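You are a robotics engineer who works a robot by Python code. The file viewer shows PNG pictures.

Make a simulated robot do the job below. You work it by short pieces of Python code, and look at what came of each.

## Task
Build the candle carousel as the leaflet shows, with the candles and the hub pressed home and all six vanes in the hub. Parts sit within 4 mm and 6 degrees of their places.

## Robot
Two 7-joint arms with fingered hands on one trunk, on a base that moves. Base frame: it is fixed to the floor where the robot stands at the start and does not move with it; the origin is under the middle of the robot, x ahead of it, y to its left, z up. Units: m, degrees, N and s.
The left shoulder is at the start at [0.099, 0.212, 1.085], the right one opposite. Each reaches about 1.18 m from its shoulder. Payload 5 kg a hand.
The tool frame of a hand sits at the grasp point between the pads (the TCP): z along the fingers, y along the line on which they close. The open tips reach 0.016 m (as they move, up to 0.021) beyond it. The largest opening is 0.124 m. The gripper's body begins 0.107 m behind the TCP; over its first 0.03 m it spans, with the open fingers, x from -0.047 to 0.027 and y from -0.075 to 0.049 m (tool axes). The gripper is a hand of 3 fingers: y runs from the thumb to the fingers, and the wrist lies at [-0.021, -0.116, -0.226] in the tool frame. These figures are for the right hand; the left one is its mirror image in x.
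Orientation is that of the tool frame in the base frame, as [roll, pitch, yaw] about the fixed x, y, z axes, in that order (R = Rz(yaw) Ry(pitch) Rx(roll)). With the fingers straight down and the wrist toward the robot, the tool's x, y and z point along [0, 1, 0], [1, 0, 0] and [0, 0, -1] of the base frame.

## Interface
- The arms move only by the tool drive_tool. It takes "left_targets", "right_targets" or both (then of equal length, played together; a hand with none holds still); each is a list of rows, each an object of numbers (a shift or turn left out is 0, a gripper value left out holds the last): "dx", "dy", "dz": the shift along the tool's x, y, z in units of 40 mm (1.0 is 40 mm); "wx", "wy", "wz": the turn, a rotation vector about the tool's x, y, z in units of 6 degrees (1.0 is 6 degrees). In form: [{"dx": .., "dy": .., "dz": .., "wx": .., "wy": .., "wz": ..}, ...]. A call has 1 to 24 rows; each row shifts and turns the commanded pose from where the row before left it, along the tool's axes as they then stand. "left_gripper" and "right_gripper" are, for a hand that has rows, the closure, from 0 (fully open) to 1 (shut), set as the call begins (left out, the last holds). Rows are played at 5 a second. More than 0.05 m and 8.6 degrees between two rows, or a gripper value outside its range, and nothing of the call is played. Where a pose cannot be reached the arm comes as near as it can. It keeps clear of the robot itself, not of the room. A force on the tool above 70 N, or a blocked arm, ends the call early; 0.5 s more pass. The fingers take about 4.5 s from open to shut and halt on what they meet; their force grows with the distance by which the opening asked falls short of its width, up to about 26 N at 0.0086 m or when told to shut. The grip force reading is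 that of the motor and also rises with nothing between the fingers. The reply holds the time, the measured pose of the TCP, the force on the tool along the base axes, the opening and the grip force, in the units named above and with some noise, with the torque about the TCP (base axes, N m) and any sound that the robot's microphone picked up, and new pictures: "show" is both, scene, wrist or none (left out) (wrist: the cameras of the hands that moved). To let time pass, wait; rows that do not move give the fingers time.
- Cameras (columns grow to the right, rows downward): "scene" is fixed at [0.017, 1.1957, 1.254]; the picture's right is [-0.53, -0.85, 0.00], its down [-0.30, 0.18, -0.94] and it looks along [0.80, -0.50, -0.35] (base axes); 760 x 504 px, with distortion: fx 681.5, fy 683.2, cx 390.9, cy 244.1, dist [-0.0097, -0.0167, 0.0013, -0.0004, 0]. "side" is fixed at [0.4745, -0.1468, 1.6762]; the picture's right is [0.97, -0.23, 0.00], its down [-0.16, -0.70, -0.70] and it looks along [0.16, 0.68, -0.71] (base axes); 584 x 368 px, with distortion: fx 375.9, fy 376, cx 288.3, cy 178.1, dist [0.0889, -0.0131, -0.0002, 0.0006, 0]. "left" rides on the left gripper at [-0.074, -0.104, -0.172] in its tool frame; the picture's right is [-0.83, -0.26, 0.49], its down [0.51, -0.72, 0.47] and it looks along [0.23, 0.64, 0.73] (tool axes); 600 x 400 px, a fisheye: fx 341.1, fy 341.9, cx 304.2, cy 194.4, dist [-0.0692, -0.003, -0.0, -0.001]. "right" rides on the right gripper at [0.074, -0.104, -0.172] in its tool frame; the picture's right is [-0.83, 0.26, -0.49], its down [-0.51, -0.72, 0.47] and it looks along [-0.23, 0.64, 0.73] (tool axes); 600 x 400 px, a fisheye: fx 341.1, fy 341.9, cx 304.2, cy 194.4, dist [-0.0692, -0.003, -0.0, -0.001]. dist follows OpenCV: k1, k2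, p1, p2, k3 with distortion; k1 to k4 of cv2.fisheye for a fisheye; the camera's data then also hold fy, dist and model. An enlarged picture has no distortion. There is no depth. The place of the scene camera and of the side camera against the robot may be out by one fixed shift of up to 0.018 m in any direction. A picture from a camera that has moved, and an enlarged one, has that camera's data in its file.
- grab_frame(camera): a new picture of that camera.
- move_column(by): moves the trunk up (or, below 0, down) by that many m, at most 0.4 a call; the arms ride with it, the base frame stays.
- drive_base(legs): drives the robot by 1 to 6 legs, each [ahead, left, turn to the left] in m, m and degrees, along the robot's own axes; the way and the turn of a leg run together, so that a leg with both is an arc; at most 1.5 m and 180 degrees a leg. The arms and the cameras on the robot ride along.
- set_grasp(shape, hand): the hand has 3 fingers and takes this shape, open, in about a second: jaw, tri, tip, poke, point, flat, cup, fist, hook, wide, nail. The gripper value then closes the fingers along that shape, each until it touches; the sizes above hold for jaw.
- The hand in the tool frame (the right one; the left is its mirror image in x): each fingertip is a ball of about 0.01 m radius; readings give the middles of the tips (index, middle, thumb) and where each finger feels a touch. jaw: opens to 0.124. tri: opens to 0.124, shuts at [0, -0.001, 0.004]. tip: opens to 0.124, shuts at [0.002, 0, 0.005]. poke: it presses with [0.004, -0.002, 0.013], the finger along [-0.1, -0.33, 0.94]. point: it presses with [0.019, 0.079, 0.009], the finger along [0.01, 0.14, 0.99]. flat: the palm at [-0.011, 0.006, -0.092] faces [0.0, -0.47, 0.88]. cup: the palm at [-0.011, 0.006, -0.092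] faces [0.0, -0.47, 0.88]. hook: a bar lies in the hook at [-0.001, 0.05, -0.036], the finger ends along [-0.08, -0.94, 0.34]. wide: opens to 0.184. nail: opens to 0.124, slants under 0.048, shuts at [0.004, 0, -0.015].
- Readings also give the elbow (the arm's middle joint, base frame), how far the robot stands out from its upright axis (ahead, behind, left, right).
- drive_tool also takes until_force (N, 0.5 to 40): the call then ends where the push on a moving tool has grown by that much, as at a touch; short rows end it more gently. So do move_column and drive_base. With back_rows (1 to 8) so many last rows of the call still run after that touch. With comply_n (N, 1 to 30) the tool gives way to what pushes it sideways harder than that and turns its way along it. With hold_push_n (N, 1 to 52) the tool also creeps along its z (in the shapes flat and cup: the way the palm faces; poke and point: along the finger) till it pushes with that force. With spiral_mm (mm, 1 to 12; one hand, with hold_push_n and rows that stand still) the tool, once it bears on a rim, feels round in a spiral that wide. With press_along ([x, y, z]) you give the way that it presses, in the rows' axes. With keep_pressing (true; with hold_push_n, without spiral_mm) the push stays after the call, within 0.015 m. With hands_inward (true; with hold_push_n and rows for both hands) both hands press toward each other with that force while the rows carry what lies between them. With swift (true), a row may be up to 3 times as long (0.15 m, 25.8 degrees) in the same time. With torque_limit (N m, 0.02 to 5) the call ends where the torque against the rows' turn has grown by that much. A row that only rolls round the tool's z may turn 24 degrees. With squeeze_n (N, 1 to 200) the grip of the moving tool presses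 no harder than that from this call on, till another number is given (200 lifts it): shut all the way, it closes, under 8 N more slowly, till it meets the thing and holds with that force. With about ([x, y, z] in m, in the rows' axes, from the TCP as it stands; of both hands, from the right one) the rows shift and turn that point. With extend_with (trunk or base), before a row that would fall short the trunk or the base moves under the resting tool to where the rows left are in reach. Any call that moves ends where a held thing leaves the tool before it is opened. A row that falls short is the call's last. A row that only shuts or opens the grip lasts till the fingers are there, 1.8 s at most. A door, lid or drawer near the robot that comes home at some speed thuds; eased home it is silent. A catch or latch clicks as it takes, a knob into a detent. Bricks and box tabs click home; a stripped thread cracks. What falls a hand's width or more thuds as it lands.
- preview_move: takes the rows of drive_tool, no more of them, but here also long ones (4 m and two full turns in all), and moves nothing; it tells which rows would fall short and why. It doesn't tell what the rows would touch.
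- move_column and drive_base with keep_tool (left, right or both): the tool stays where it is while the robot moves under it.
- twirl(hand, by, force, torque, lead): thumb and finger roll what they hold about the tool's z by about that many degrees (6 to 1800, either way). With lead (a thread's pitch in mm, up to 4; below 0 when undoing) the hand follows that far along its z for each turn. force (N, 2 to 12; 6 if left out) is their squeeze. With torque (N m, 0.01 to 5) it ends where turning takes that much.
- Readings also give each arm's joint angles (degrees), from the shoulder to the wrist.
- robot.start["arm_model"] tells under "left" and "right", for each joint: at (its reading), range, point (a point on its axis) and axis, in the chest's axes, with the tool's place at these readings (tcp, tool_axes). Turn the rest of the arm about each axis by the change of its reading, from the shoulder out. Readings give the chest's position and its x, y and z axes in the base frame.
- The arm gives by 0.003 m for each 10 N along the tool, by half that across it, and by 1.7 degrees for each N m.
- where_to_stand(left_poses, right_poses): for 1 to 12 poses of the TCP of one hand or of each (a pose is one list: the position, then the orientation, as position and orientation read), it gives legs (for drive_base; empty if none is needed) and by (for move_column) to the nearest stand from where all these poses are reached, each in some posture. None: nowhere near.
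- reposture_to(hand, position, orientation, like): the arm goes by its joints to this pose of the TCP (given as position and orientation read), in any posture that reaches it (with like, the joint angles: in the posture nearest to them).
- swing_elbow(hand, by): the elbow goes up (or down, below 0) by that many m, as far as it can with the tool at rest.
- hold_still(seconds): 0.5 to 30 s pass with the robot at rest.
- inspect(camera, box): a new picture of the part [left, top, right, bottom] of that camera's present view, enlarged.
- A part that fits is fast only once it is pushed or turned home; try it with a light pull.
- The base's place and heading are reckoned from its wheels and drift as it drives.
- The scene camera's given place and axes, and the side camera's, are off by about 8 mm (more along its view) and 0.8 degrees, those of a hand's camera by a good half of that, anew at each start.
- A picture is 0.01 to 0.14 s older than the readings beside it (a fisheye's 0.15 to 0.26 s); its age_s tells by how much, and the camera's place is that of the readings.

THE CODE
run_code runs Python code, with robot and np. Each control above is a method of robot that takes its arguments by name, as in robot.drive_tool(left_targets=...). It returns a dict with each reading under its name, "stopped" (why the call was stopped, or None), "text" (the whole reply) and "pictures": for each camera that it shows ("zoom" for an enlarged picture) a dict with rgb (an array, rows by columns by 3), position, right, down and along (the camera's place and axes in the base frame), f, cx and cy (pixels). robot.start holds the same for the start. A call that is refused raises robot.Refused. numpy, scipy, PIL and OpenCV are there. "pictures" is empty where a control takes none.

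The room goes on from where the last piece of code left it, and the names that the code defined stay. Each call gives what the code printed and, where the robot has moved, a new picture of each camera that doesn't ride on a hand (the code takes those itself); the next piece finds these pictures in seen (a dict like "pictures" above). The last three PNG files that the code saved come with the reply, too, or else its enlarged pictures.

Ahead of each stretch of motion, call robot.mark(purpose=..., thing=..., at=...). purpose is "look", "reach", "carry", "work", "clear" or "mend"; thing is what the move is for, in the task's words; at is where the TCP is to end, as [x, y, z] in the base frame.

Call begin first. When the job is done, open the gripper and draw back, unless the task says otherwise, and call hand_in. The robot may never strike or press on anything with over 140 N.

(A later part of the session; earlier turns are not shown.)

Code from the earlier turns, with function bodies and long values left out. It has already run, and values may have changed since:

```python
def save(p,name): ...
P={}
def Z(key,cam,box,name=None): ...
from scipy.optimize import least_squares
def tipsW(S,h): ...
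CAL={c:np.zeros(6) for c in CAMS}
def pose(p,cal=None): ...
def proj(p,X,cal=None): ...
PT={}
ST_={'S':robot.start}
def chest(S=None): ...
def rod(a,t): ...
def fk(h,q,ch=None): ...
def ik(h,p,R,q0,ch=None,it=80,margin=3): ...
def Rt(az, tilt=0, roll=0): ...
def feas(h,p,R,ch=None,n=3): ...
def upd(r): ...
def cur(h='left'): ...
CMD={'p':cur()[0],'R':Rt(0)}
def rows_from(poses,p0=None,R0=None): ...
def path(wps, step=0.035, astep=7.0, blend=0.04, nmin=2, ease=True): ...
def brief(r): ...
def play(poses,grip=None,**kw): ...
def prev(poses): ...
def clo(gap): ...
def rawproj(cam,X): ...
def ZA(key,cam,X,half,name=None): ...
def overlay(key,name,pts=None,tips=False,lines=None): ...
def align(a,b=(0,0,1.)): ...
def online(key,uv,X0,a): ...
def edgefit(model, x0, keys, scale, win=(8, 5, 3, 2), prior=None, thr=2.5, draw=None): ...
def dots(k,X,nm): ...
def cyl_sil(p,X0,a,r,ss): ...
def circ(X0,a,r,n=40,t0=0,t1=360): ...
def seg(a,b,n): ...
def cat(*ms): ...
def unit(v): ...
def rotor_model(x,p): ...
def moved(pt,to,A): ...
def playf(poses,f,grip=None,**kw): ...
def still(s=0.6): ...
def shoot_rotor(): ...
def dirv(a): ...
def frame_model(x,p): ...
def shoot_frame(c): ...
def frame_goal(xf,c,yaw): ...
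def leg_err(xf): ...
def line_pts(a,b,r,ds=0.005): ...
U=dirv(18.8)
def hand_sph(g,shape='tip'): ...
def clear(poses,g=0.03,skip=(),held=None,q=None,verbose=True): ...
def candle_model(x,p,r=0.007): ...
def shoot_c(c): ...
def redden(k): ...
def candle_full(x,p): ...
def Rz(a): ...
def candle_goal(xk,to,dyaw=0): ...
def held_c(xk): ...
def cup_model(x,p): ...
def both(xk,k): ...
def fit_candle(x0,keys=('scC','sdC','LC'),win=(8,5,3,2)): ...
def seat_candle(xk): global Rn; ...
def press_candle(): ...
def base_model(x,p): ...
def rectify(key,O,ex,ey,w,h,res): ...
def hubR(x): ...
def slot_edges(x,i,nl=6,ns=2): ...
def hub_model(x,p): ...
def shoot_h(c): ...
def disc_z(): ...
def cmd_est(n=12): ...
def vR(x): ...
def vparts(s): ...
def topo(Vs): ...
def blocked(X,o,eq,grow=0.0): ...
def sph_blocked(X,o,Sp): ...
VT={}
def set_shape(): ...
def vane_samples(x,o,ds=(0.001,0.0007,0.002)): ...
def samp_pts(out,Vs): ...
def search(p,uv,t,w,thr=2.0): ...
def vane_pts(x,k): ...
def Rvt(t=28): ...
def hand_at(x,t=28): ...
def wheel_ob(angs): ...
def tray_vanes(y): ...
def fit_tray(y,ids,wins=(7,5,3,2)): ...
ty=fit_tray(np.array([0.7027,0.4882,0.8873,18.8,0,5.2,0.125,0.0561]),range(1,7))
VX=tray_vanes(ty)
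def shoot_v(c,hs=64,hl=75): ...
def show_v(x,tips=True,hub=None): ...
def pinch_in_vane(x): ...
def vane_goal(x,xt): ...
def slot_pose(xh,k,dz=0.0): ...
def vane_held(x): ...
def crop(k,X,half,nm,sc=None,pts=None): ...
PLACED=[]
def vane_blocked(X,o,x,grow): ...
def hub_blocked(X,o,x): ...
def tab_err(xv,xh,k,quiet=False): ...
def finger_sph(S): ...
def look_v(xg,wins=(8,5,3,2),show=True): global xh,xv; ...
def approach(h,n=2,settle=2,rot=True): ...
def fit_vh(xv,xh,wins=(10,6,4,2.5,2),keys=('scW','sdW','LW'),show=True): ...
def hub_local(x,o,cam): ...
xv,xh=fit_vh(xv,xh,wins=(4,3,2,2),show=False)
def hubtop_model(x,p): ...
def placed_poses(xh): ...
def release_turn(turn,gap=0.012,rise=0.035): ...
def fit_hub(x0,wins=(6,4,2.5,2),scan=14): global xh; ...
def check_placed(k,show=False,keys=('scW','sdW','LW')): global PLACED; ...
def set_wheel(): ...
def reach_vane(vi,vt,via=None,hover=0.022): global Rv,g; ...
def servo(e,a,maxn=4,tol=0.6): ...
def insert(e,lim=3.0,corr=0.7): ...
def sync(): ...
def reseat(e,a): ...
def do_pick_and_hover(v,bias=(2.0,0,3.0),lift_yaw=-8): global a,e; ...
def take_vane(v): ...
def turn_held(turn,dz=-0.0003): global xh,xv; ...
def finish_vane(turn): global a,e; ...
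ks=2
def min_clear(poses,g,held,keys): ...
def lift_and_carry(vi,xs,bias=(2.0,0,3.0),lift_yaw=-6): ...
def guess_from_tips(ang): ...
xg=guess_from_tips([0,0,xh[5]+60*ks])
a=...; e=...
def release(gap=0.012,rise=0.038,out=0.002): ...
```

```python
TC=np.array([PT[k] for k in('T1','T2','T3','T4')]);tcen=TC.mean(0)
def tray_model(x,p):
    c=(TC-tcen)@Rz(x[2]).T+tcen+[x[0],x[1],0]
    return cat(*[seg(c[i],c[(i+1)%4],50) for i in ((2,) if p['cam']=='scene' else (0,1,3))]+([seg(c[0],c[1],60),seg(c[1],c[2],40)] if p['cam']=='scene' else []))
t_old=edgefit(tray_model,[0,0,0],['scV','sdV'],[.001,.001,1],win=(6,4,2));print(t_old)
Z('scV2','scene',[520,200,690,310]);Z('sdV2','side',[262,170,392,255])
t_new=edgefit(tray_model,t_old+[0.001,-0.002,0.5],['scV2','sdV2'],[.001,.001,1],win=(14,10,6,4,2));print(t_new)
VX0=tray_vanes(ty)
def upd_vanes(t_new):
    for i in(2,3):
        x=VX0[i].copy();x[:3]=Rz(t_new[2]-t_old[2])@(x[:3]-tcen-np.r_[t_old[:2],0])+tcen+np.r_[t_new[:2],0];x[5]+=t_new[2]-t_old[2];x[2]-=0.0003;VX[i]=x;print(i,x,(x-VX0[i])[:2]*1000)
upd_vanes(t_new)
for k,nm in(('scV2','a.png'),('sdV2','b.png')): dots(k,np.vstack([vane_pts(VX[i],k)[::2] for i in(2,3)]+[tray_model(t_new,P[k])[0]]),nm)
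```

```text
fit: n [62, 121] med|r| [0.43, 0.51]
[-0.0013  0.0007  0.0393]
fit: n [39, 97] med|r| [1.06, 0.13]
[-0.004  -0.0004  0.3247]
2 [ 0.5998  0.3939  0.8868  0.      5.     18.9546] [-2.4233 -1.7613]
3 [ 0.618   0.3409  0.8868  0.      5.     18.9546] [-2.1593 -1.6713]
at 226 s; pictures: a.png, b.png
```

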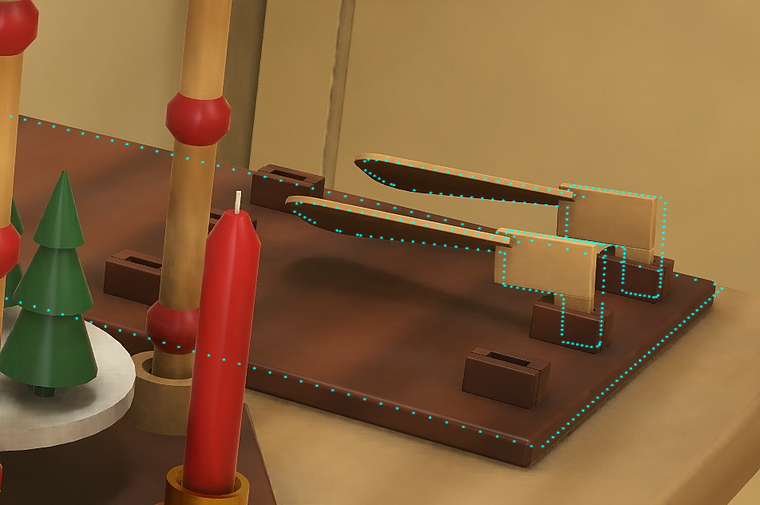

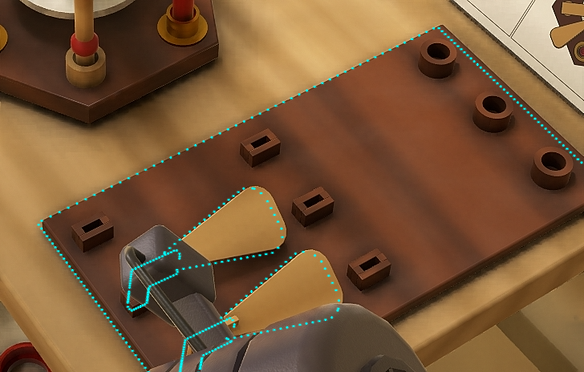

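```python
VX[2]=VX0[2].copy(); VX[3]=VX0[3].copy()
print(VX[2],VX[3],xh,PLACED)
import inspect as _i
```

```text
[ 0.6022  0.3956  0.8871  0.      5.     18.6692] [ 0.6202  0.3426  0.8871  0.      5.     18.6692] [   0.6167    0.6446    1.134    -0.0002   -0.0074 -203.6265] [-1, 0, 1, 2]
at 226 s; pictures: none, as the robot has not moved
```

```python
vi=2;vt=5;ks=3
g,Rv=hand_at(VX[vi],vt);print(g)
ps=reach_vane(vi,vt,via=[((0.625,0.53,1.21),Rt(25,4)),((0.624,0.41,1.17),Rt(62,4)),((0.622,0.385,1.04),Rt(88,6))])
print(None if ps is None else len(ps))
```

```text
[0.6105 0.3989 0.9042]
17
{'V3': (23, 16, 0), 'hub': (45, 0, 0), 'wheel': (26, 0, 0)} q [ -2. 144.  23. 110. 113. -98. 152.] elbow [0.37 0.48 1.37]
17
at 226 s; pictures: scene, side
```

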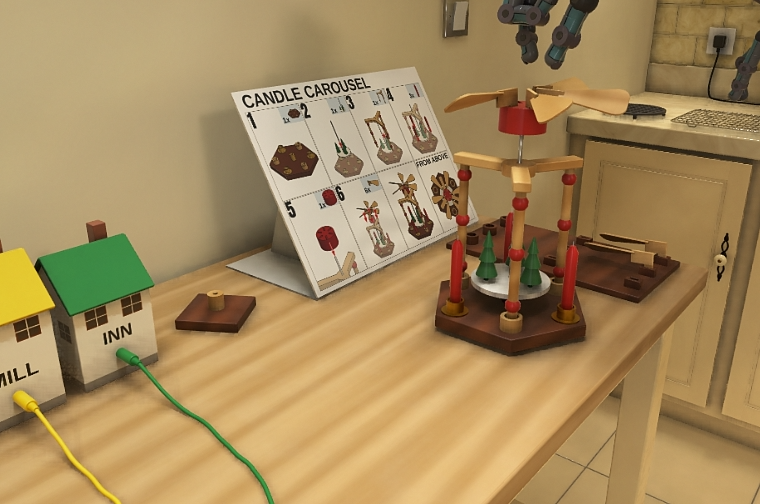

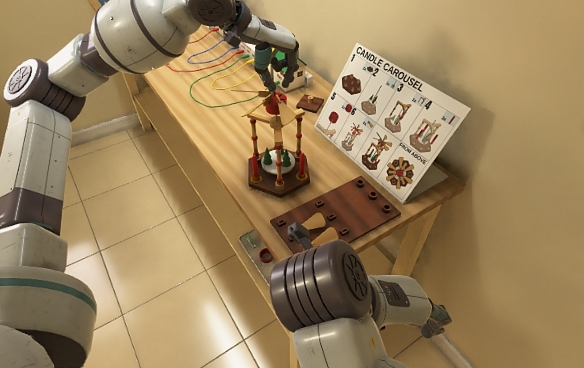

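```python
robot.mark(purpose='reach',thing='vane',at=list(g))
r=play((ps+[ps[-1]])[:24],grip=clo(0.019));v=pinch_in_vane(VX[vi])
shoot_v(VX[vi][:3]+U*0.025+[0,0,0.015]);show_v(VX[vi])
```

```text
t 230.2 stop None | p [0.6076 0.3984 0.9281] err mm [-2.9 -0.5  1.9] deg [ 0.09 -0.2  -0.18] | F [0.0, -0.5, 1.1] M [0.0, -0.01, 0.02] gap 0.0185 grip 0.1
    {"left joints allow a turn about the tool's z of": [320.0, -30.0]}
pinch in vane frame mm [ 3.5  0.4 37.2]
at 230 s; pictures: scene, side, a.png, b.png, c.png
```

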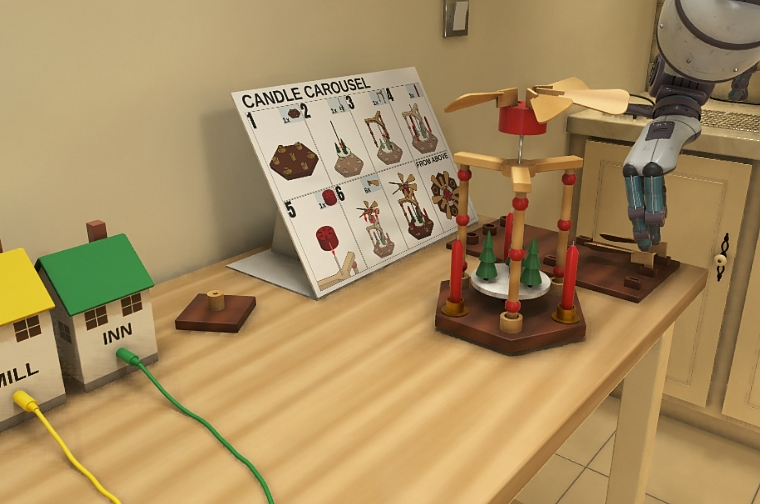

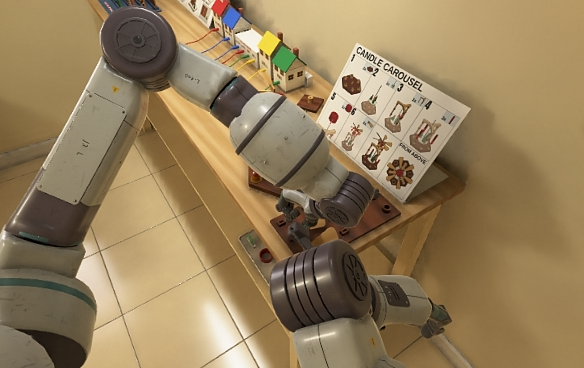

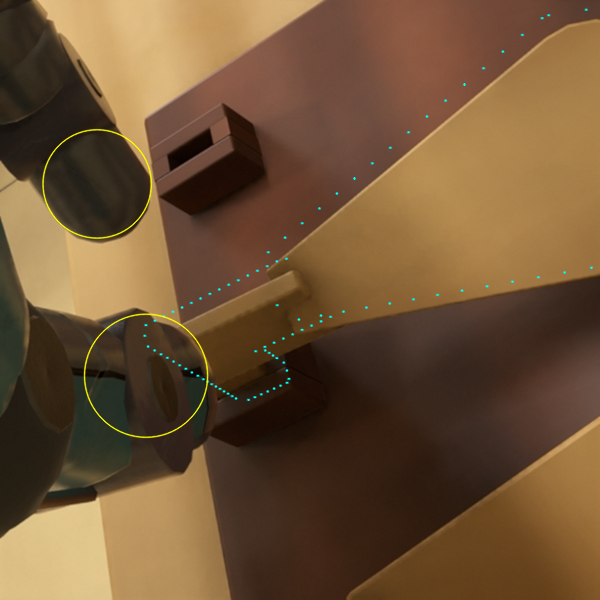

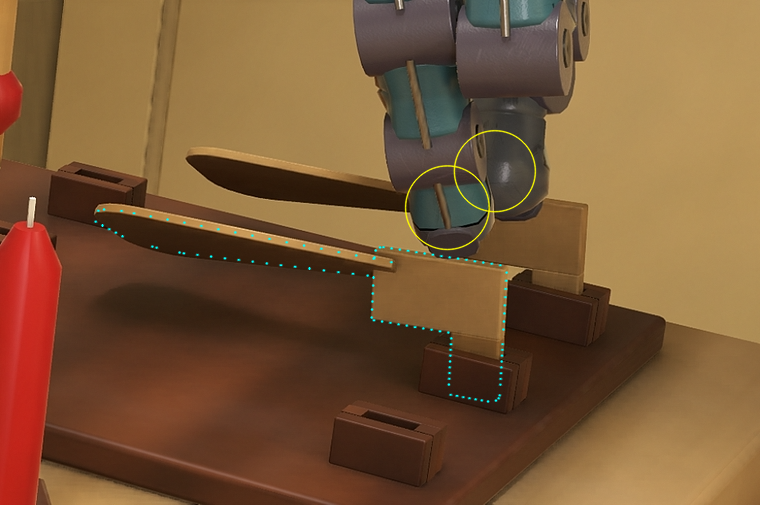

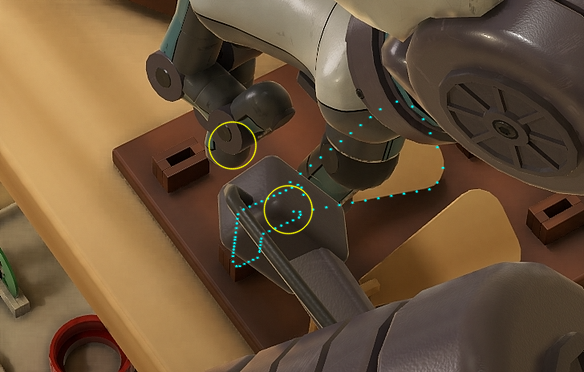

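```python
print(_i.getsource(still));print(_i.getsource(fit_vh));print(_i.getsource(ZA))
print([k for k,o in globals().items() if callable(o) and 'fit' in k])
shoot_v(VX[vi][:3]+U*0.025+[0,0,0.015]);show_v(VX[vi]);v=pinch_in_vane(VX[vi])
```

```text
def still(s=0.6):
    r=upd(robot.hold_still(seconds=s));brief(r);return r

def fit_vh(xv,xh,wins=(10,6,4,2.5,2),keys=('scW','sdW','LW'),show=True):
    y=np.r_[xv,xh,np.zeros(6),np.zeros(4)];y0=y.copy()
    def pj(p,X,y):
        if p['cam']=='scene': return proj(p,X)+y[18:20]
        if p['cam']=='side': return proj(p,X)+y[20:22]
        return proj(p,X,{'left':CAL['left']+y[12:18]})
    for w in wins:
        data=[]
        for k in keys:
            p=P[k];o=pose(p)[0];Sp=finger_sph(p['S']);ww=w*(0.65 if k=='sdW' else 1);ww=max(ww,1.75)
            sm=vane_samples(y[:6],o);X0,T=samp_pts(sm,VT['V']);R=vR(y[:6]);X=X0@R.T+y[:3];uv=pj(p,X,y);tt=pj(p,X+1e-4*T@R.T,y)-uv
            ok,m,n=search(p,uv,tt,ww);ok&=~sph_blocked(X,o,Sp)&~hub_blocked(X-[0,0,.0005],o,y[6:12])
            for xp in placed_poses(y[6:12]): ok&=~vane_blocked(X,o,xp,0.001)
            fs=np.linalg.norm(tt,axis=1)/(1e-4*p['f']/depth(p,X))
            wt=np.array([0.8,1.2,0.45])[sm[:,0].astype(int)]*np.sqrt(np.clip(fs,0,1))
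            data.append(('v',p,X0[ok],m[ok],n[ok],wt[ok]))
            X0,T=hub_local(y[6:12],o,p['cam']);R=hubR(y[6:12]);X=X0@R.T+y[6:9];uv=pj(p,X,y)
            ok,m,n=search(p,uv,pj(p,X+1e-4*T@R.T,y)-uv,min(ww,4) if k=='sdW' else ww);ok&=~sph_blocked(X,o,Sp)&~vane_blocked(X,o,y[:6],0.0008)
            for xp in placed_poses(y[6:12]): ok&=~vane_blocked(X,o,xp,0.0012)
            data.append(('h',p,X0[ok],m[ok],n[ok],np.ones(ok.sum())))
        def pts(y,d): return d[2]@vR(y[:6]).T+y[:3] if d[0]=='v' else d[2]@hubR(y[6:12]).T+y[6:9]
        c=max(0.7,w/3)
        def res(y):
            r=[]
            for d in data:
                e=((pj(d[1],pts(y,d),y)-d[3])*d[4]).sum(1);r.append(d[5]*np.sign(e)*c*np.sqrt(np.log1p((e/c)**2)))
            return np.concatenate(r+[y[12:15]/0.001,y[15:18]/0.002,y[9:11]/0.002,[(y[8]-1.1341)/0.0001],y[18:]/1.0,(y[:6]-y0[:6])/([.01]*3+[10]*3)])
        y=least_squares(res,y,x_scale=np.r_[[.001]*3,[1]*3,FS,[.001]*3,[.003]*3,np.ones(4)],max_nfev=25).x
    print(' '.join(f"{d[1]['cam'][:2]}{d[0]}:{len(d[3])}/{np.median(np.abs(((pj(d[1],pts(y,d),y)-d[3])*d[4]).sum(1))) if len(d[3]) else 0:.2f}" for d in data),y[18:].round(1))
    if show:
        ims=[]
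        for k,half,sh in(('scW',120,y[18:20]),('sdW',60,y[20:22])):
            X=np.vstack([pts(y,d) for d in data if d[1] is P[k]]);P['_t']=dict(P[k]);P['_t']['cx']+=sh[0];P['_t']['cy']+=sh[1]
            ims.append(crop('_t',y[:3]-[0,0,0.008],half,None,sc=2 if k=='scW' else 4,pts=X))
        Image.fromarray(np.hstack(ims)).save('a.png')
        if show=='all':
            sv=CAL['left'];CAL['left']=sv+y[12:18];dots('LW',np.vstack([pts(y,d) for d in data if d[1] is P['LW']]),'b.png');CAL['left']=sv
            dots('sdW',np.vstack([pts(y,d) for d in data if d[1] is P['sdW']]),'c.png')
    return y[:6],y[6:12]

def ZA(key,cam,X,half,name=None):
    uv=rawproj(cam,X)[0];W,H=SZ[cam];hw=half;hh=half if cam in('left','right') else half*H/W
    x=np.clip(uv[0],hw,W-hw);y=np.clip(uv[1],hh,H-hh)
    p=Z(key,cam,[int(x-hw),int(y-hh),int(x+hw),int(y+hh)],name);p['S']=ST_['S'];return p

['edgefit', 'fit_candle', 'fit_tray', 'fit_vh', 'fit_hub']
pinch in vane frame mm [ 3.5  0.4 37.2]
at 230 s; pictures: a.png, b.png, c.png
```

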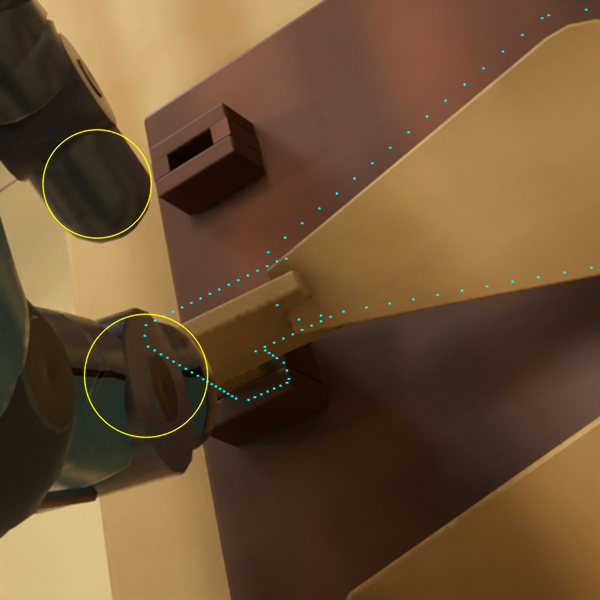

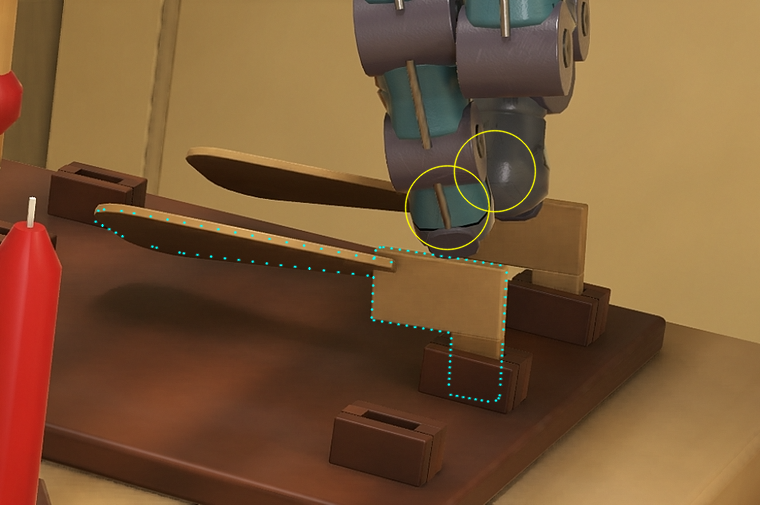

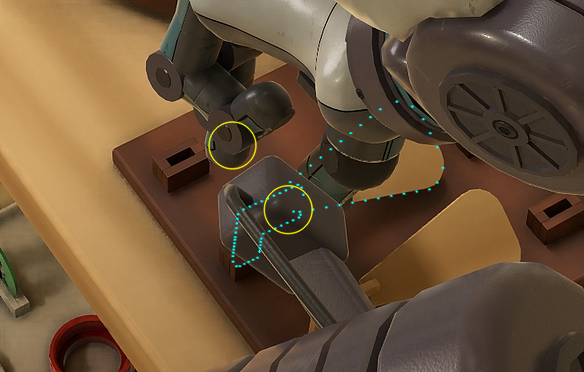

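```python
r=still(0.5)
shoot_v(VX[vi][:3]+U*0.025+[0,0,0.015]);show_v(VX[vi]);v=pinch_in_vane(VX[vi])
```

```text
t 230.7 stop None | p [0.6077 0.3984 0.9281] err mm [-2.8 -0.5  1.9] deg [ 0.09 -0.2  -0.18] | F [0.0, 0.1, 0.2] M [0.02, 0.0, 0.02] gap 0.0185 grip 0.1
    {'left_mean force': [-0.11, 0.21, -0.43], 'right_mean force': [-0.05, -0.18, -0.05]}
pinch in vane frame mm [ 3.6  0.4 37.2]
at 231 s; pictures: scene, side, a.png, b.png, c.png
```

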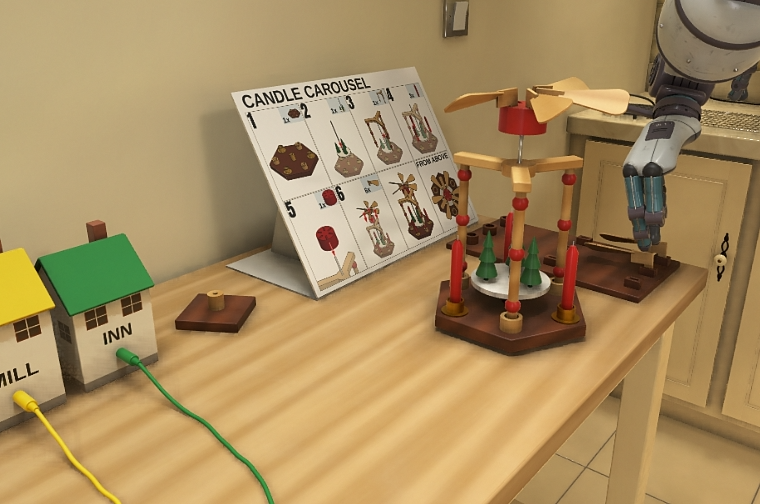

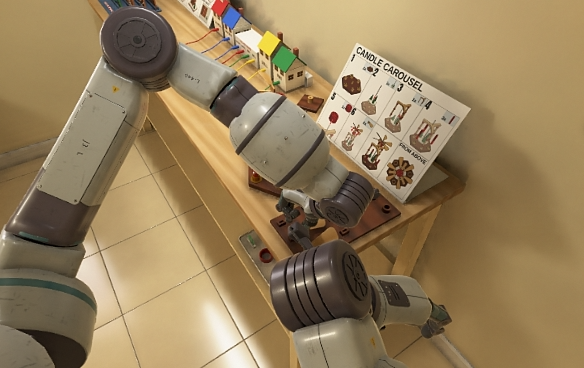

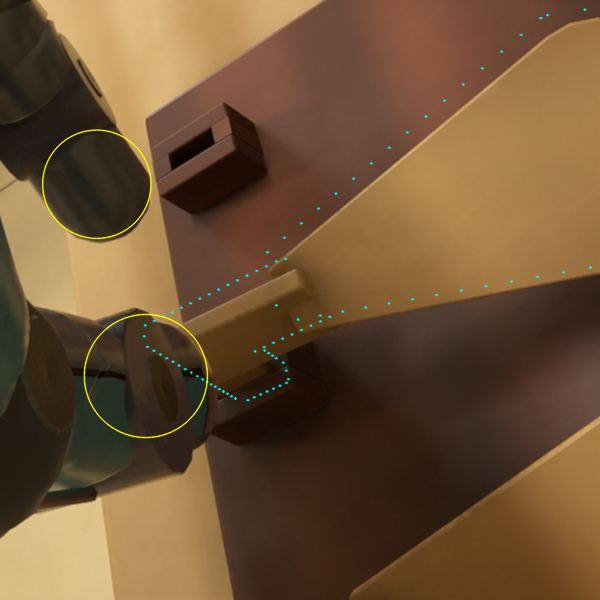

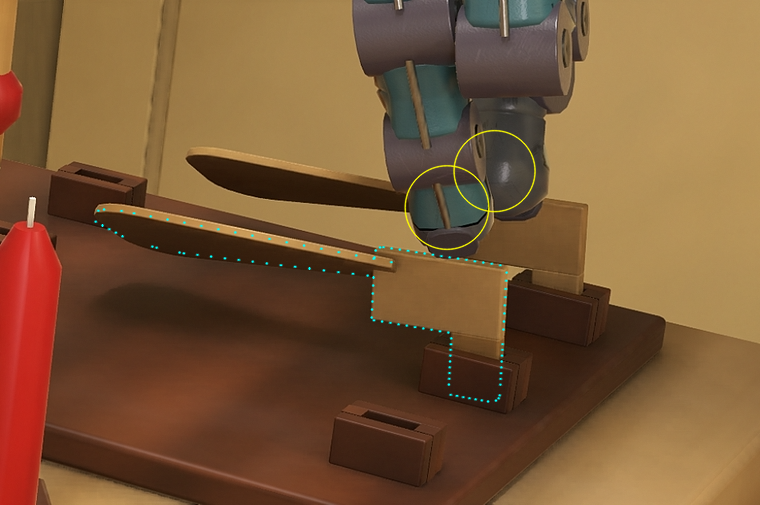

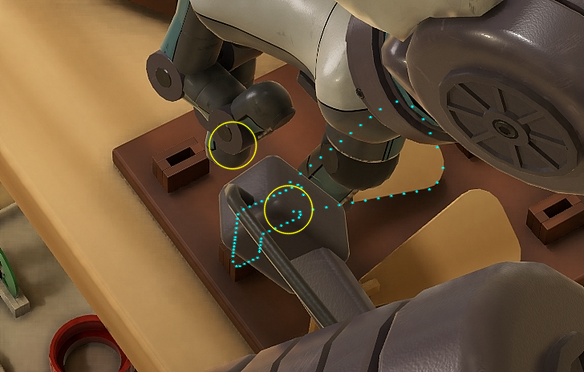

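```python
def fit_v(x,wins=(16,10,6,4,2.5,2),keys=('scW','LW')):
    y=np.r_[x,np.zeros(6),np.zeros(2)];y0=y.copy()
    def pj(p,X,y):
        if p['cam']=='scene': return proj(p,X)+y[12:14]
        return proj(p,X,{'left':CAL['left']+y[6:12]})
    for w in wins:
        data=[]
        for k in keys:
            p=P[k];o=pose(p)[0];Sp=finger_sph(p['S']);ww=w if k=='LW' else min(w,6)
            sm=vane_samples(y[:6],o);X0,T=samp_pts(sm,VT['V']);R=vR(y[:6]);X=X0@R.T+y[:3];uv=pj(p,X,y);tt=pj(p,X+1e-4*T@R.T,y)-uv
            ok,m,n=search(p,uv,tt,ww);ok&=~sph_blocked(X,o,Sp)&(X0[:,2]>-0.003)
            wt=np.array([0.8,1.2,0.6])[sm[:,0].astype(int)]
            data.append((p,X0[ok],m[ok],n[ok],wt[ok]))
        c=max(0.7,w/3)
        def res(y):
            r=[]
            for d in data:
                e=((pj(d[0],d[1]@vR(y[:6]).T+y[:3],y)-d[2])*d[3]).sum(1);r.append(d[4]*np.sign(e)*c*np.sqrt(np.log1p((e/c)**2)))
            return np.concatenate(r+[y[6:9]/0.0003,y[9:12]/0.0006,y[12:]/1.5,(y[:6]-y0[:6])/([.003,.003,.001,4,3,4])])
        y=least_squares(res,y,x_scale=np.r_[[.001]*3,[1]*3,[.001]*3,[.003]*3,np.ones(2)],max_nfev=25).x
    print([(len(d[2]),float(np.median(np.abs(((pj(d[0],d[1]@vR(y[:6]).T+y[:3],y)-d[2])*d[3]).sum(1))).round(2))) for d in data],y[6:12]*1000,y[12:])
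    return y[:6]
xf=fit_v(VX[vi]);print(xf,xf-VX[vi]);pinch_in_vane(xf);show_v(xf)
```

```text
[(154, 0.56), (90, 0.35)] [-0.1171  0.0148  0.0366  0.0185 -0.1155 -0.0058] [0.3682 0.2096]
[ 0.6039  0.3935  0.8865  0.4036  5.6404 19.1942] [ 0.0017 -0.0022 -0.0006  0.4036  0.6404  0.525 ]
pinch in vane frame mm [ 2.3  3.2 37.7]
at 231 s; pictures: a.png, b.png, c.png
```

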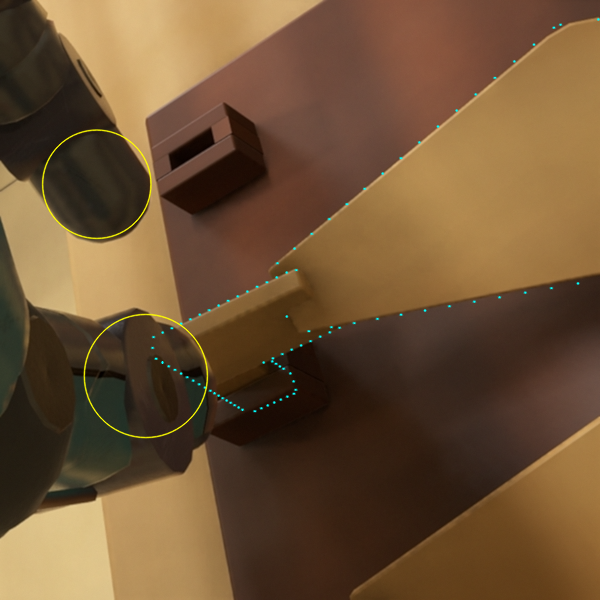

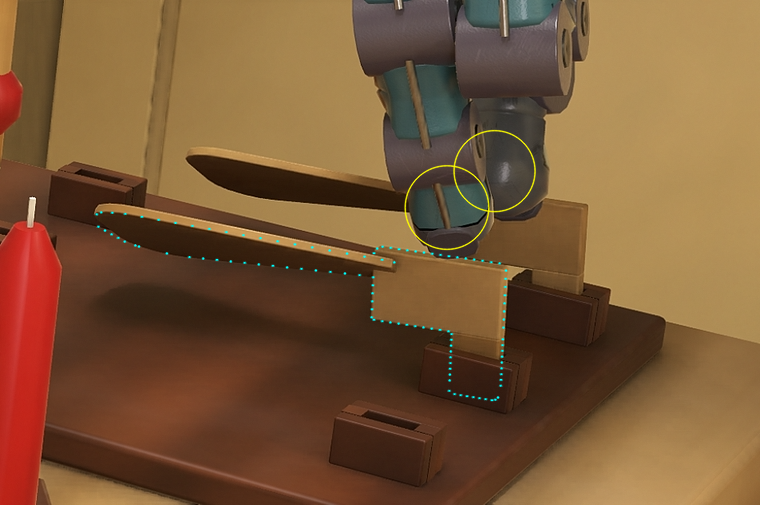

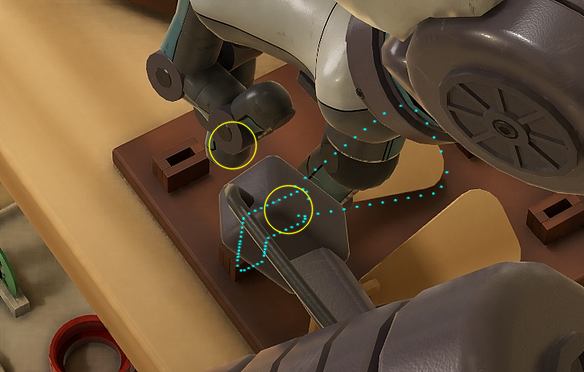

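```python
for roll in (3,5,7):
    x0=VX[vi].copy();x0[3]=roll;x0[:3]+=-dirv(x0[5]+90)*0.012*np.sin(np.radians(roll))
    xf=fit_v(x0,wins=(8,6,4,2.5,2));print(roll,xf,xf-VX[vi]);pinch_in_vane(xf)
    if roll==5: xf5=xf.copy()
show_v(xf5)
```

```text
[(169, 0.25), (61, 0.34)] [-0.1835  0.0393 -0.0004 -0.0568 -0.1526 -0.0036] [ 0.6194 -0.1241]
3 [ 0.6035  0.3942  0.8864  4.0601  4.6488 19.6508] [ 0.0012 -0.0014 -0.0007  4.0601 -0.3512  0.9816]
pinch in vane frame mm [ 3.1  4.7 37.6]
[(168, 0.25), (75, 0.35)] [-0.4619  0.224  -0.06   -0.2709 -0.4018  0.0907] [ 2.4535 -0.6432]
5 [ 0.6038  0.3945  0.8862  4.1425  4.7836 19.2783] [ 0.0016 -0.0011 -0.0009  4.1425 -0.2164  0.609 ]
pinch in vane frame mm [ 2.6  4.6 37.7]
[(167, 0.26), (77, 0.48)] [-0.4122  0.213  -0.0404 -0.2371 -0.3498  0.0613] [ 2.211  -0.4875]
7 [ 0.6036  0.3946  0.8863  4.0411  5.055  18.4752] [ 0.0014 -0.001  -0.0008  4.0411  0.055  -0.1941]
pinch in vane frame mm [ 2.5  4.5 37.6]
at 231 s; pictures: a.png, b.png, c.png
```

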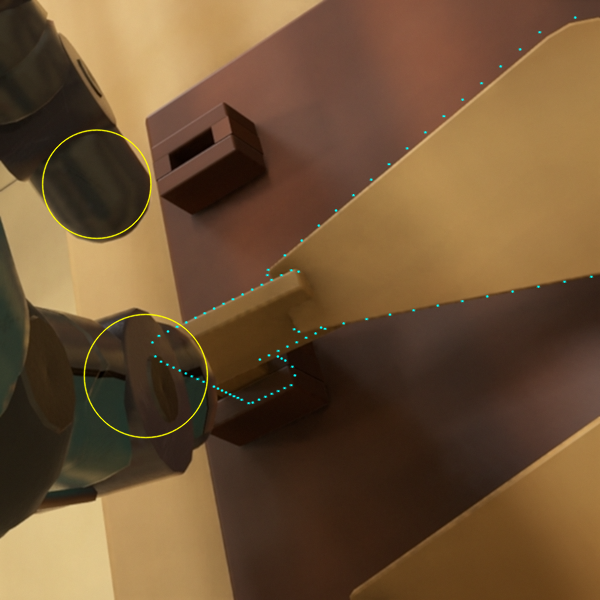

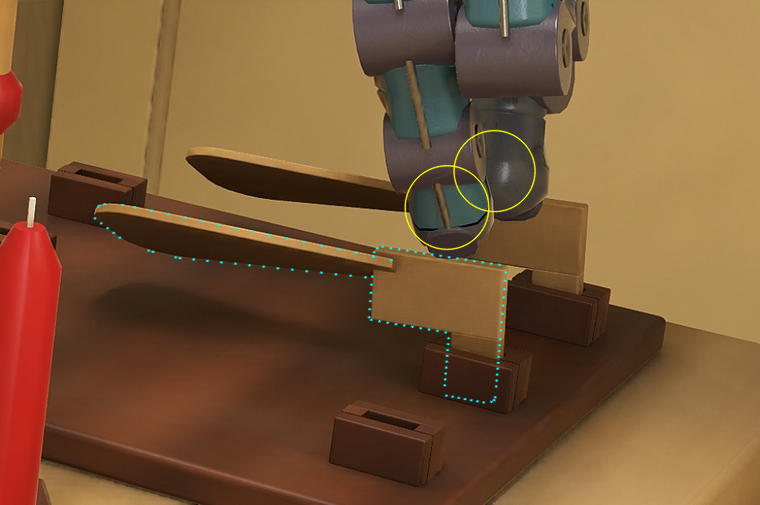

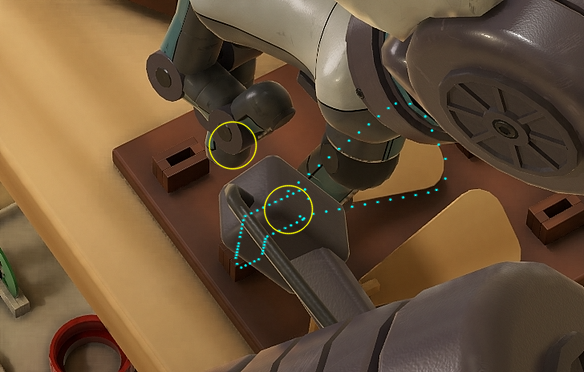

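```python
VX[vi][:3]+=[0.0011,-0.0013,-0.0006]
v=pinch_in_vane(VX[vi])
ok=do_pick_and_hover(v,bias=(1.2,0,3.0))
```

```text
pinch in vane frame mm [ 2.9  2.  37.7]
t 231.9 stop None | p [0.6129 0.3987 0.9014] err mm [-1.3 -0.2 -0.2] deg [ 0.05 -0.11 -0.28] | F [0.6, -0.6, -0.3] M [0.01, 0.01, 0.0] gap 0.0185 grip 0.0
    {"left joints allow a turn about the tool's z of": [320.0, -30.0]}
pinch in vane frame mm [10.2  0.6 11.6]
t 233.1 stop None | p [0.6123 0.3983 0.9038] err mm [-0.6 -0.2  0.3] deg [ 0.   -0.25 -0.17] | F [-0.4, -0.8, -0.6] M [-0.02, -0.02, 0.01] gap 0.0007 grip 9.9
    {'left_mean force': [0.26, -0.03, 0.29], 'left_touch': [[-0.0017, 0.0008, 0.0042], None, [-0.0007, -0.0032, 0.0039]], 'right_mean force': [0.16, -0.09, -0.03], "left joints allow a turn about the tool's z of": [320.0, -30.0]}
[[-0.0034, 0.0088, 0.005], [0.0119, -0.0031, -0.0599], [0.0007, -0.0109, 0.0024]]
pinch in vane frame mm [ 9.3  0.4 13.9]
True
18 clear 0.036928824647367936
t 234.3 stop None | p [0.6128 0.3996 0.9228] err mm [-1.7  0.6  0.2] deg [ 0.   -0.25 -0.27] | F [0.6, 0.2, 0.7] M [-0.01, 0.03, -0.02] gap 0.0013 grip 10.0
    {'left_touch': [[-0.0022, 0.0007, 0.0041], None, [-0.0011, -0.0038, 0.004]], "left joints allow a turn about the tool's z of": [320.0, -30.0]}
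t 238.8 stop None | p [0.6394 0.6323 1.1773] err mm [-0.2 -1.4  0.4] deg [-0.12 -0.09  0.  ] | F [0.2, 0.2, 1.1] M [0.03, 0.02, 0.01] gap 0.0013 grip 9.8
    {'left_mean force': [0.17, 0.2, -0.24], 'left_touch': [[-0.003, 0.0013, 0.0039], None, [-0.0012, -0.0026, 0.0043]], 'right_mean force': [-0.06, -0.11, 0.01], "left joints allow a turn about the tool's z of": [180.0, -80.0]}
[[-0.0039, 0.0076, 0.0047], [0.0117, -0.0028, -0.0709], [0.0007, -0.0109, 0.0024]] [27.5, 122.8, 20.2, 98.8, 79.6, -98.9, 88.0]
True
scv:106/0.27 sch:37/0.28 siv:136/0.30 sih:70/0.22 lev:112/0.37 leh:53/0.28 [ 0.4  0.5 -0.1 -1.1]
tab foot (radial,lateral,up) mm [ 0.76 -1.64 12.44] roll,pitch,yaw [-0.8 -0.1  0.5] | hub [0.6167 0.6447] -204.0
pinch in vane frame mm [ 8.8 -1.2 10.5]
at 239 s; pictures: scene, side, a.png, b.png, c.png
```

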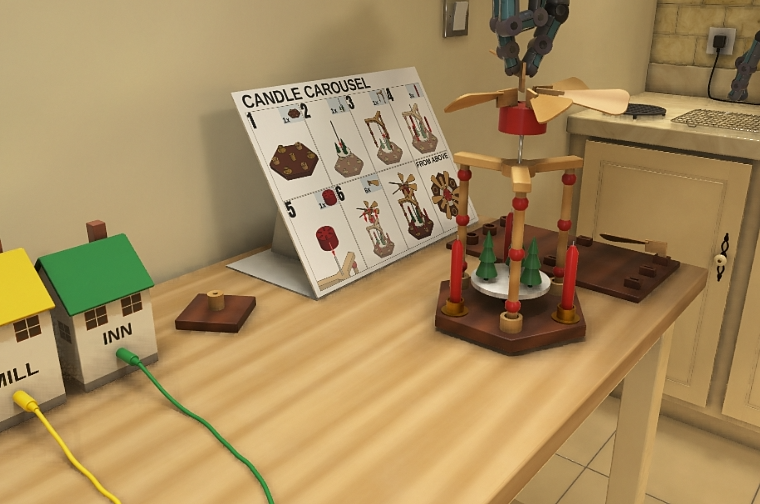

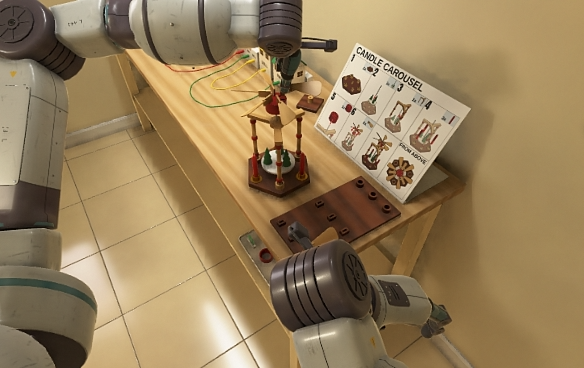

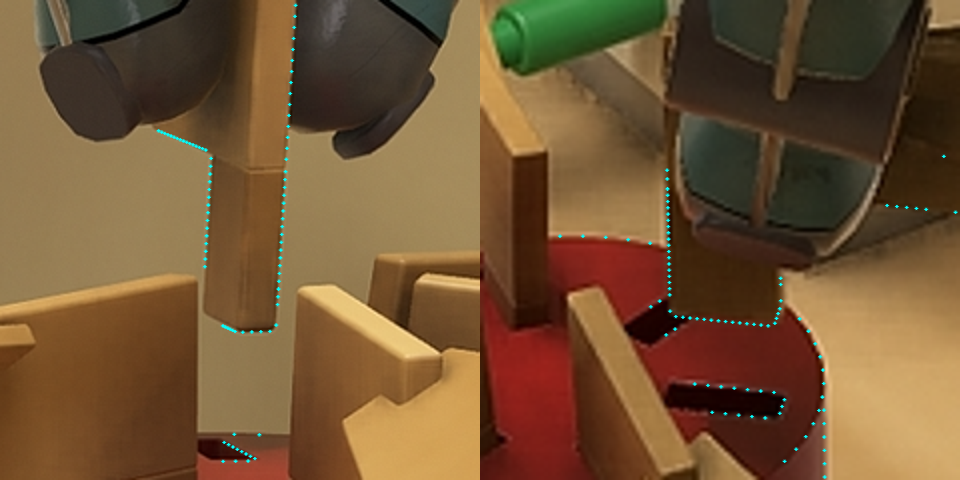

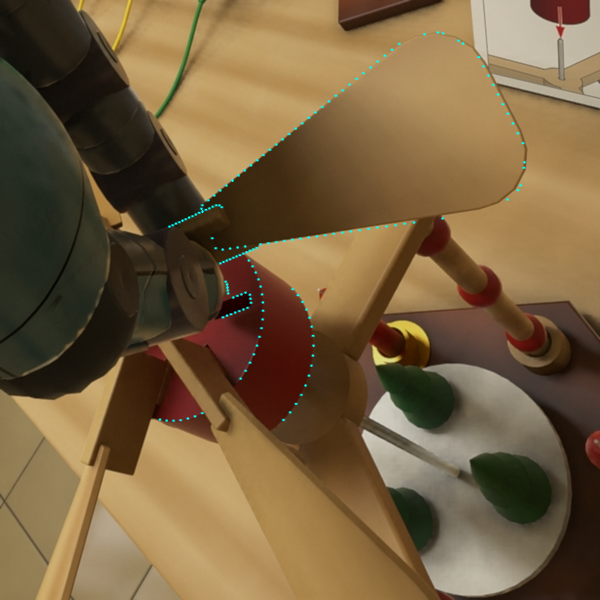

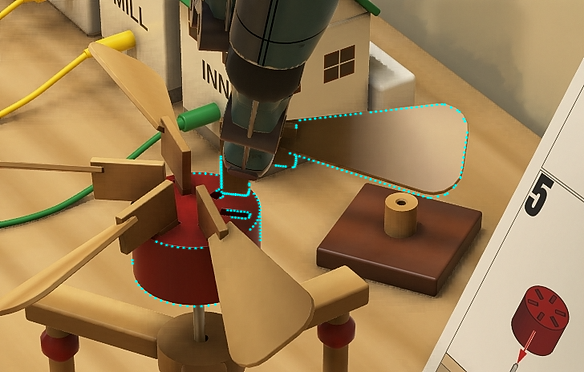

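```python
e,a=servo(e,a,maxn=5)
if np.abs(e[:2]).max()<0.75: e,a=insert(e)
```

```text
t 239.7 stop None | p [0.6406 0.6367 1.1688] err mm [ 1.   1.2 -0.1] deg [-0.12 -0.09  0.  ] | F [0.3, -0.6, 0.3] M [0.04, 0.01, -0.01] gap 0.0013 grip 10.2
    {'left_mean force': [0.03, -0.41, -0.43], 'left_touch': [[-0.0035, 0.0006, 0.0046], None, [-0.0012, -0.0028, 0.0044]], 'right_mean force': [0.25, 0.04, 0.26], "left joints allow a turn about the tool's z of": [180.0, -80.0]}
[27.5, 122.2, 19.8, 99.3, 79.0, -98.5, 88.4] [[-0.0039, 0.0076, 0.0047], [0.0117, -0.0028, -0.0709], [0.0007, -0.0109, 0.0024]]
scv:81/0.27 sch:37/0.20 siv:137/0.48 sih:60/0.29 lev:114/0.47 leh:46/0.28 [ 0.1 -0.1 -0.1 -0.7]
tab foot (radial,lateral,up) mm [0.1  0.68 3.43] roll,pitch,yaw [-0.7 -0.2  0.9] | hub [0.6166 0.6447] -203.8
t 240.4 stop None | p [0.6399 0.636  1.1676] err mm [0.7 1.1 0.2] deg [-0.   -0.02  0.09] | F [0.2, -0.1, -0.1] M [-0.04, -0.01, -0.03] gap 0.0013 grip 10.2
    {'left_mean force': [0.35, -0.27, 0.1], 'left_touch': [[-0.0035, 0.001, 0.0046], None, [-0.0023, -0.0028, 0.0043]], 'right_mean force': [-0.36, -0.05, 0.02], "left joints allow a turn about the tool's z of": [180.0, -80.0]}
[27.6, 122.1, 19.7, 99.6, 78.9, -98.6, 88.6] [[-0.0039, 0.0076, 0.0047], [0.0117, -0.0028, -0.0709], [0.0007, -0.0109, 0.0024]]
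scv:79/0.27 sch:32/0.28 siv:123/0.26 sih:57/0.22 lev:111/0.28 leh:44/0.21 [ 0.3  0.8 -0.2 -1. ]
tab foot (radial,lateral,up) mm [-0.81 -0.37  2.53] roll,pitch,yaw [-0.5  0.3  0.7] | hub [0.6168 0.6447] -203.4
t 241.1 stop None | p [0.6403 0.6361 1.1643] err mm [ 0.2  1.2 -1.8] deg [-0.12 -0.09  0.1 ] | F [0.8, 0.3, -0.5] M [0.03, 0.04, -0.03] gap 0.0013 grip 10.0
    {'left_mean force': [0.24, 0.26, -0.42], 'left_touch': [[-0.0033, 0.0005, 0.0035], None, [-0.0022, -0.003, 0.004]], 'right_mean force': [-0.36, 0.06, 0.23], "left joints allow a turn about the tool's z of": [180.0, -80.0]}
[27.5, 122.0, 19.7, 99.6, 78.8, -98.4, 88.6] [[-0.0039, 0.0076, 0.0047], [0.0117, -0.0028, -0.0709], [0.0007, -0.0109, 0.0024]]
scv:69/0.26 sch:24/0.22 siv:103/0.27 sih:56/0.24 lev:107/0.30 leh:37/0.21 [ 0.4  0.8  0.2 -0.7]
tab foot (radial,lateral,up) mm [-0.58  0.78  0.31] roll,pitch,yaw [-0.5  0.5  0.8] | hub [0.6166 0.6449] -203.3
t 241.8 stop None | p [0.6405 0.6349 1.1677] err mm [0.2 0.9 0.7] deg [-0.12 -0.09  0.1 ] | F [0.1, -0.6, 0.4] M [0.02, 0.01, 0.02] gap 0.0013 grip 10.0
    {'left_mean force': [-0.35, -0.32, -0.19], 'left_touch': [[-0.0027, 0.0007, 0.0039], None, [-0.0021, -0.0034, 0.0036]], 'right_mean force': [-0.03, 0.09, 0.26], "left joints allow a turn about the tool's z of": [180.0, -80.0]}
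[27.4, 122.2, 19.8, 99.6, 79.0, -98.5, 88.7] [[-0.0039, 0.0076, 0.0047], [0.0117, -0.0028, -0.0709], [0.0007, -0.0109, 0.0024]]
scv:75/0.33 sch:29/0.17 siv:122/0.26 sih:44/0.30 lev:115/0.30 leh:33/0.26 [ 0.2  1.  -0.2 -0.9]
tab foot (radial,lateral,up) mm [ 0.27 -2.55  1.75] roll,pitch,yaw [-0.4  0.4 -5.2] | hub [0.6167 0.6447] -197.4
t 242.7 stop None | p [0.6393 0.6383 1.1662] err mm [-1.5  1.3 -0.4] deg [ 0.08  0.1  -0.38] | F [0.5, 0.0, 0.1] M [0.0, -0.01, -0.01] gap 0.0013 grip 10.2
    {'left_mean force': [0.45, 0.27, 0.3], 'left_touch': [[-0.0034, 0.0009, 0.0038], None, [-0.0019, -0.003, 0.0039]], 'right_mean force': [0.03, 0.44, -0.19], "left joints allow a turn about the tool's z of": [190.0, -70.0]}
[25.9, 123.6, 19.8, 98.3, 79.8, -100.3, 92.5] [[-0.0039, 0.0076, 0.0047], [0.0117, -0.0028, -0.0709], [0.0007, -0.0109, 0.0024]]
scv:80/0.27 sch:30/0.27 siv:125/0.40 sih:56/0.32 lev:108/0.69 leh:43/0.23 [ 0.2  0.5  0.2 -0.8]
tab foot (radial,lateral,up) mm [-0.95  2.01  1.39] roll,pitch,yaw [0.2 0.2 5.1] | hub [0.6165 0.6449] -203.1
at 243 s; pictures: scene, side, a.png
```

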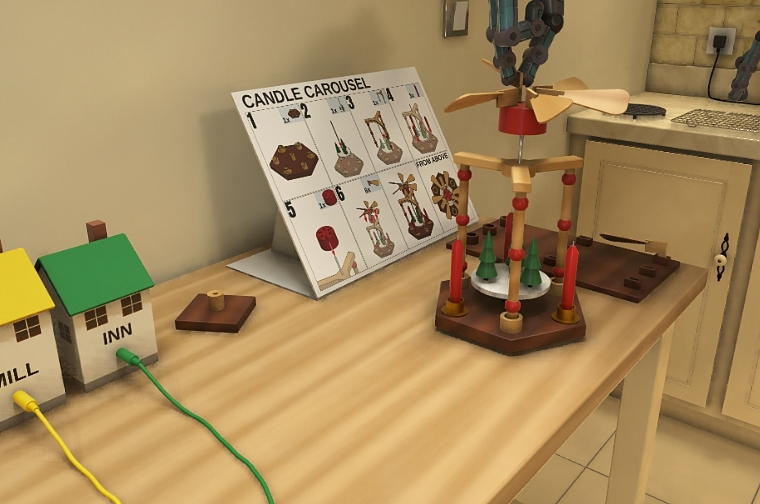

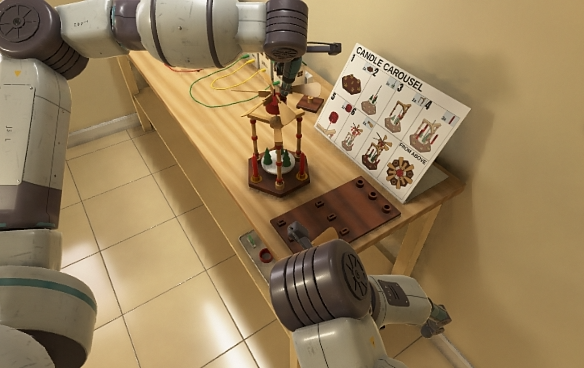

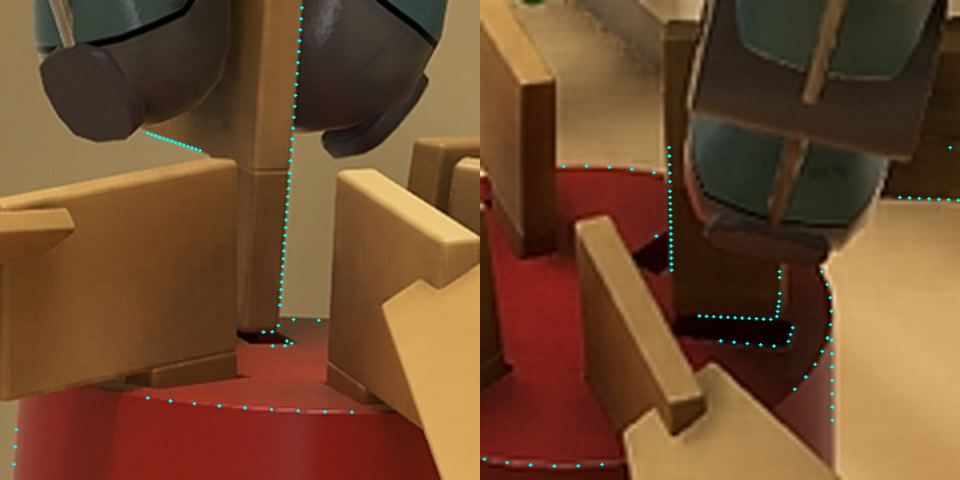

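```python
src=_i.getsource(fit_vh)
src=src.replace("min(ww,4) if k=='sdW' else ww);ok&=~sph_blocked(X,o,Sp)&~vane_blocked(X,o,y[:6],0.0008)","min(min(ww,4) if k=='sdW' else ww,HUBW));ok&=~sph_blocked(X,o,Sp)&~vane_blocked(X,o,y[:6],0.0008)")
src=src.replace("[(y[8]-1.1341)/0.0001]","[(y[8]-1.1341)/0.0001,(y[11]-y0[11])/HUBS]")
assert 'HUBW' in src and 'HUBS' in src
FITSRC=src;exec(src);HUBW=2.0;HUBS=0.7
xh[5]=-203.5
robot.mark(purpose='carry',thing='vane',at=list(vane_goal(xv,slot_pose(xh,ks,0.002))[0]))
e,a=approach(0.0016,n=1,rot=True)
```

```text
t 243.7 stop None | p [0.6404 0.6348 1.1666] err mm [-0.1  0.7 -0.2] deg [-0.33  0.13  0.02] | F [0.3, 0.0, -0.1] M [0.03, -0.01, -0.01] gap 0.0013 grip 10.1
    {'left_mean force': [0.19, -0.23, -0.23], 'left_touch': [[-0.0023, 0.0005, 0.0044], None, [-0.0023, -0.0026, 0.004]], 'right_mean force': [0.06, -0.25, 0.05], "left joints allow a turn about the tool's z of": [190.0, -80.0]}
[27.8, 121.7, 19.8, 99.8, 78.8, -98.2, 88.4] [[-0.0039, 0.0076, 0.0047], [0.0117, -0.0028, -0.0709], [0.0007, -0.0109, 0.0024]]
scv:84/0.26 sch:30/0.25 siv:126/0.39 sih:56/0.19 lev:113/0.40 leh:36/0.26 [ 0.6  0.8  0.5 -0.8]
tab foot (radial,lateral,up) mm [ 1.14 -0.72  1.56] roll,pitch,yaw [-0.5 -0.2  0.1] | hub [0.6165 0.645 ] -203.4
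at 244 s; pictures: scene, side, a.png
```

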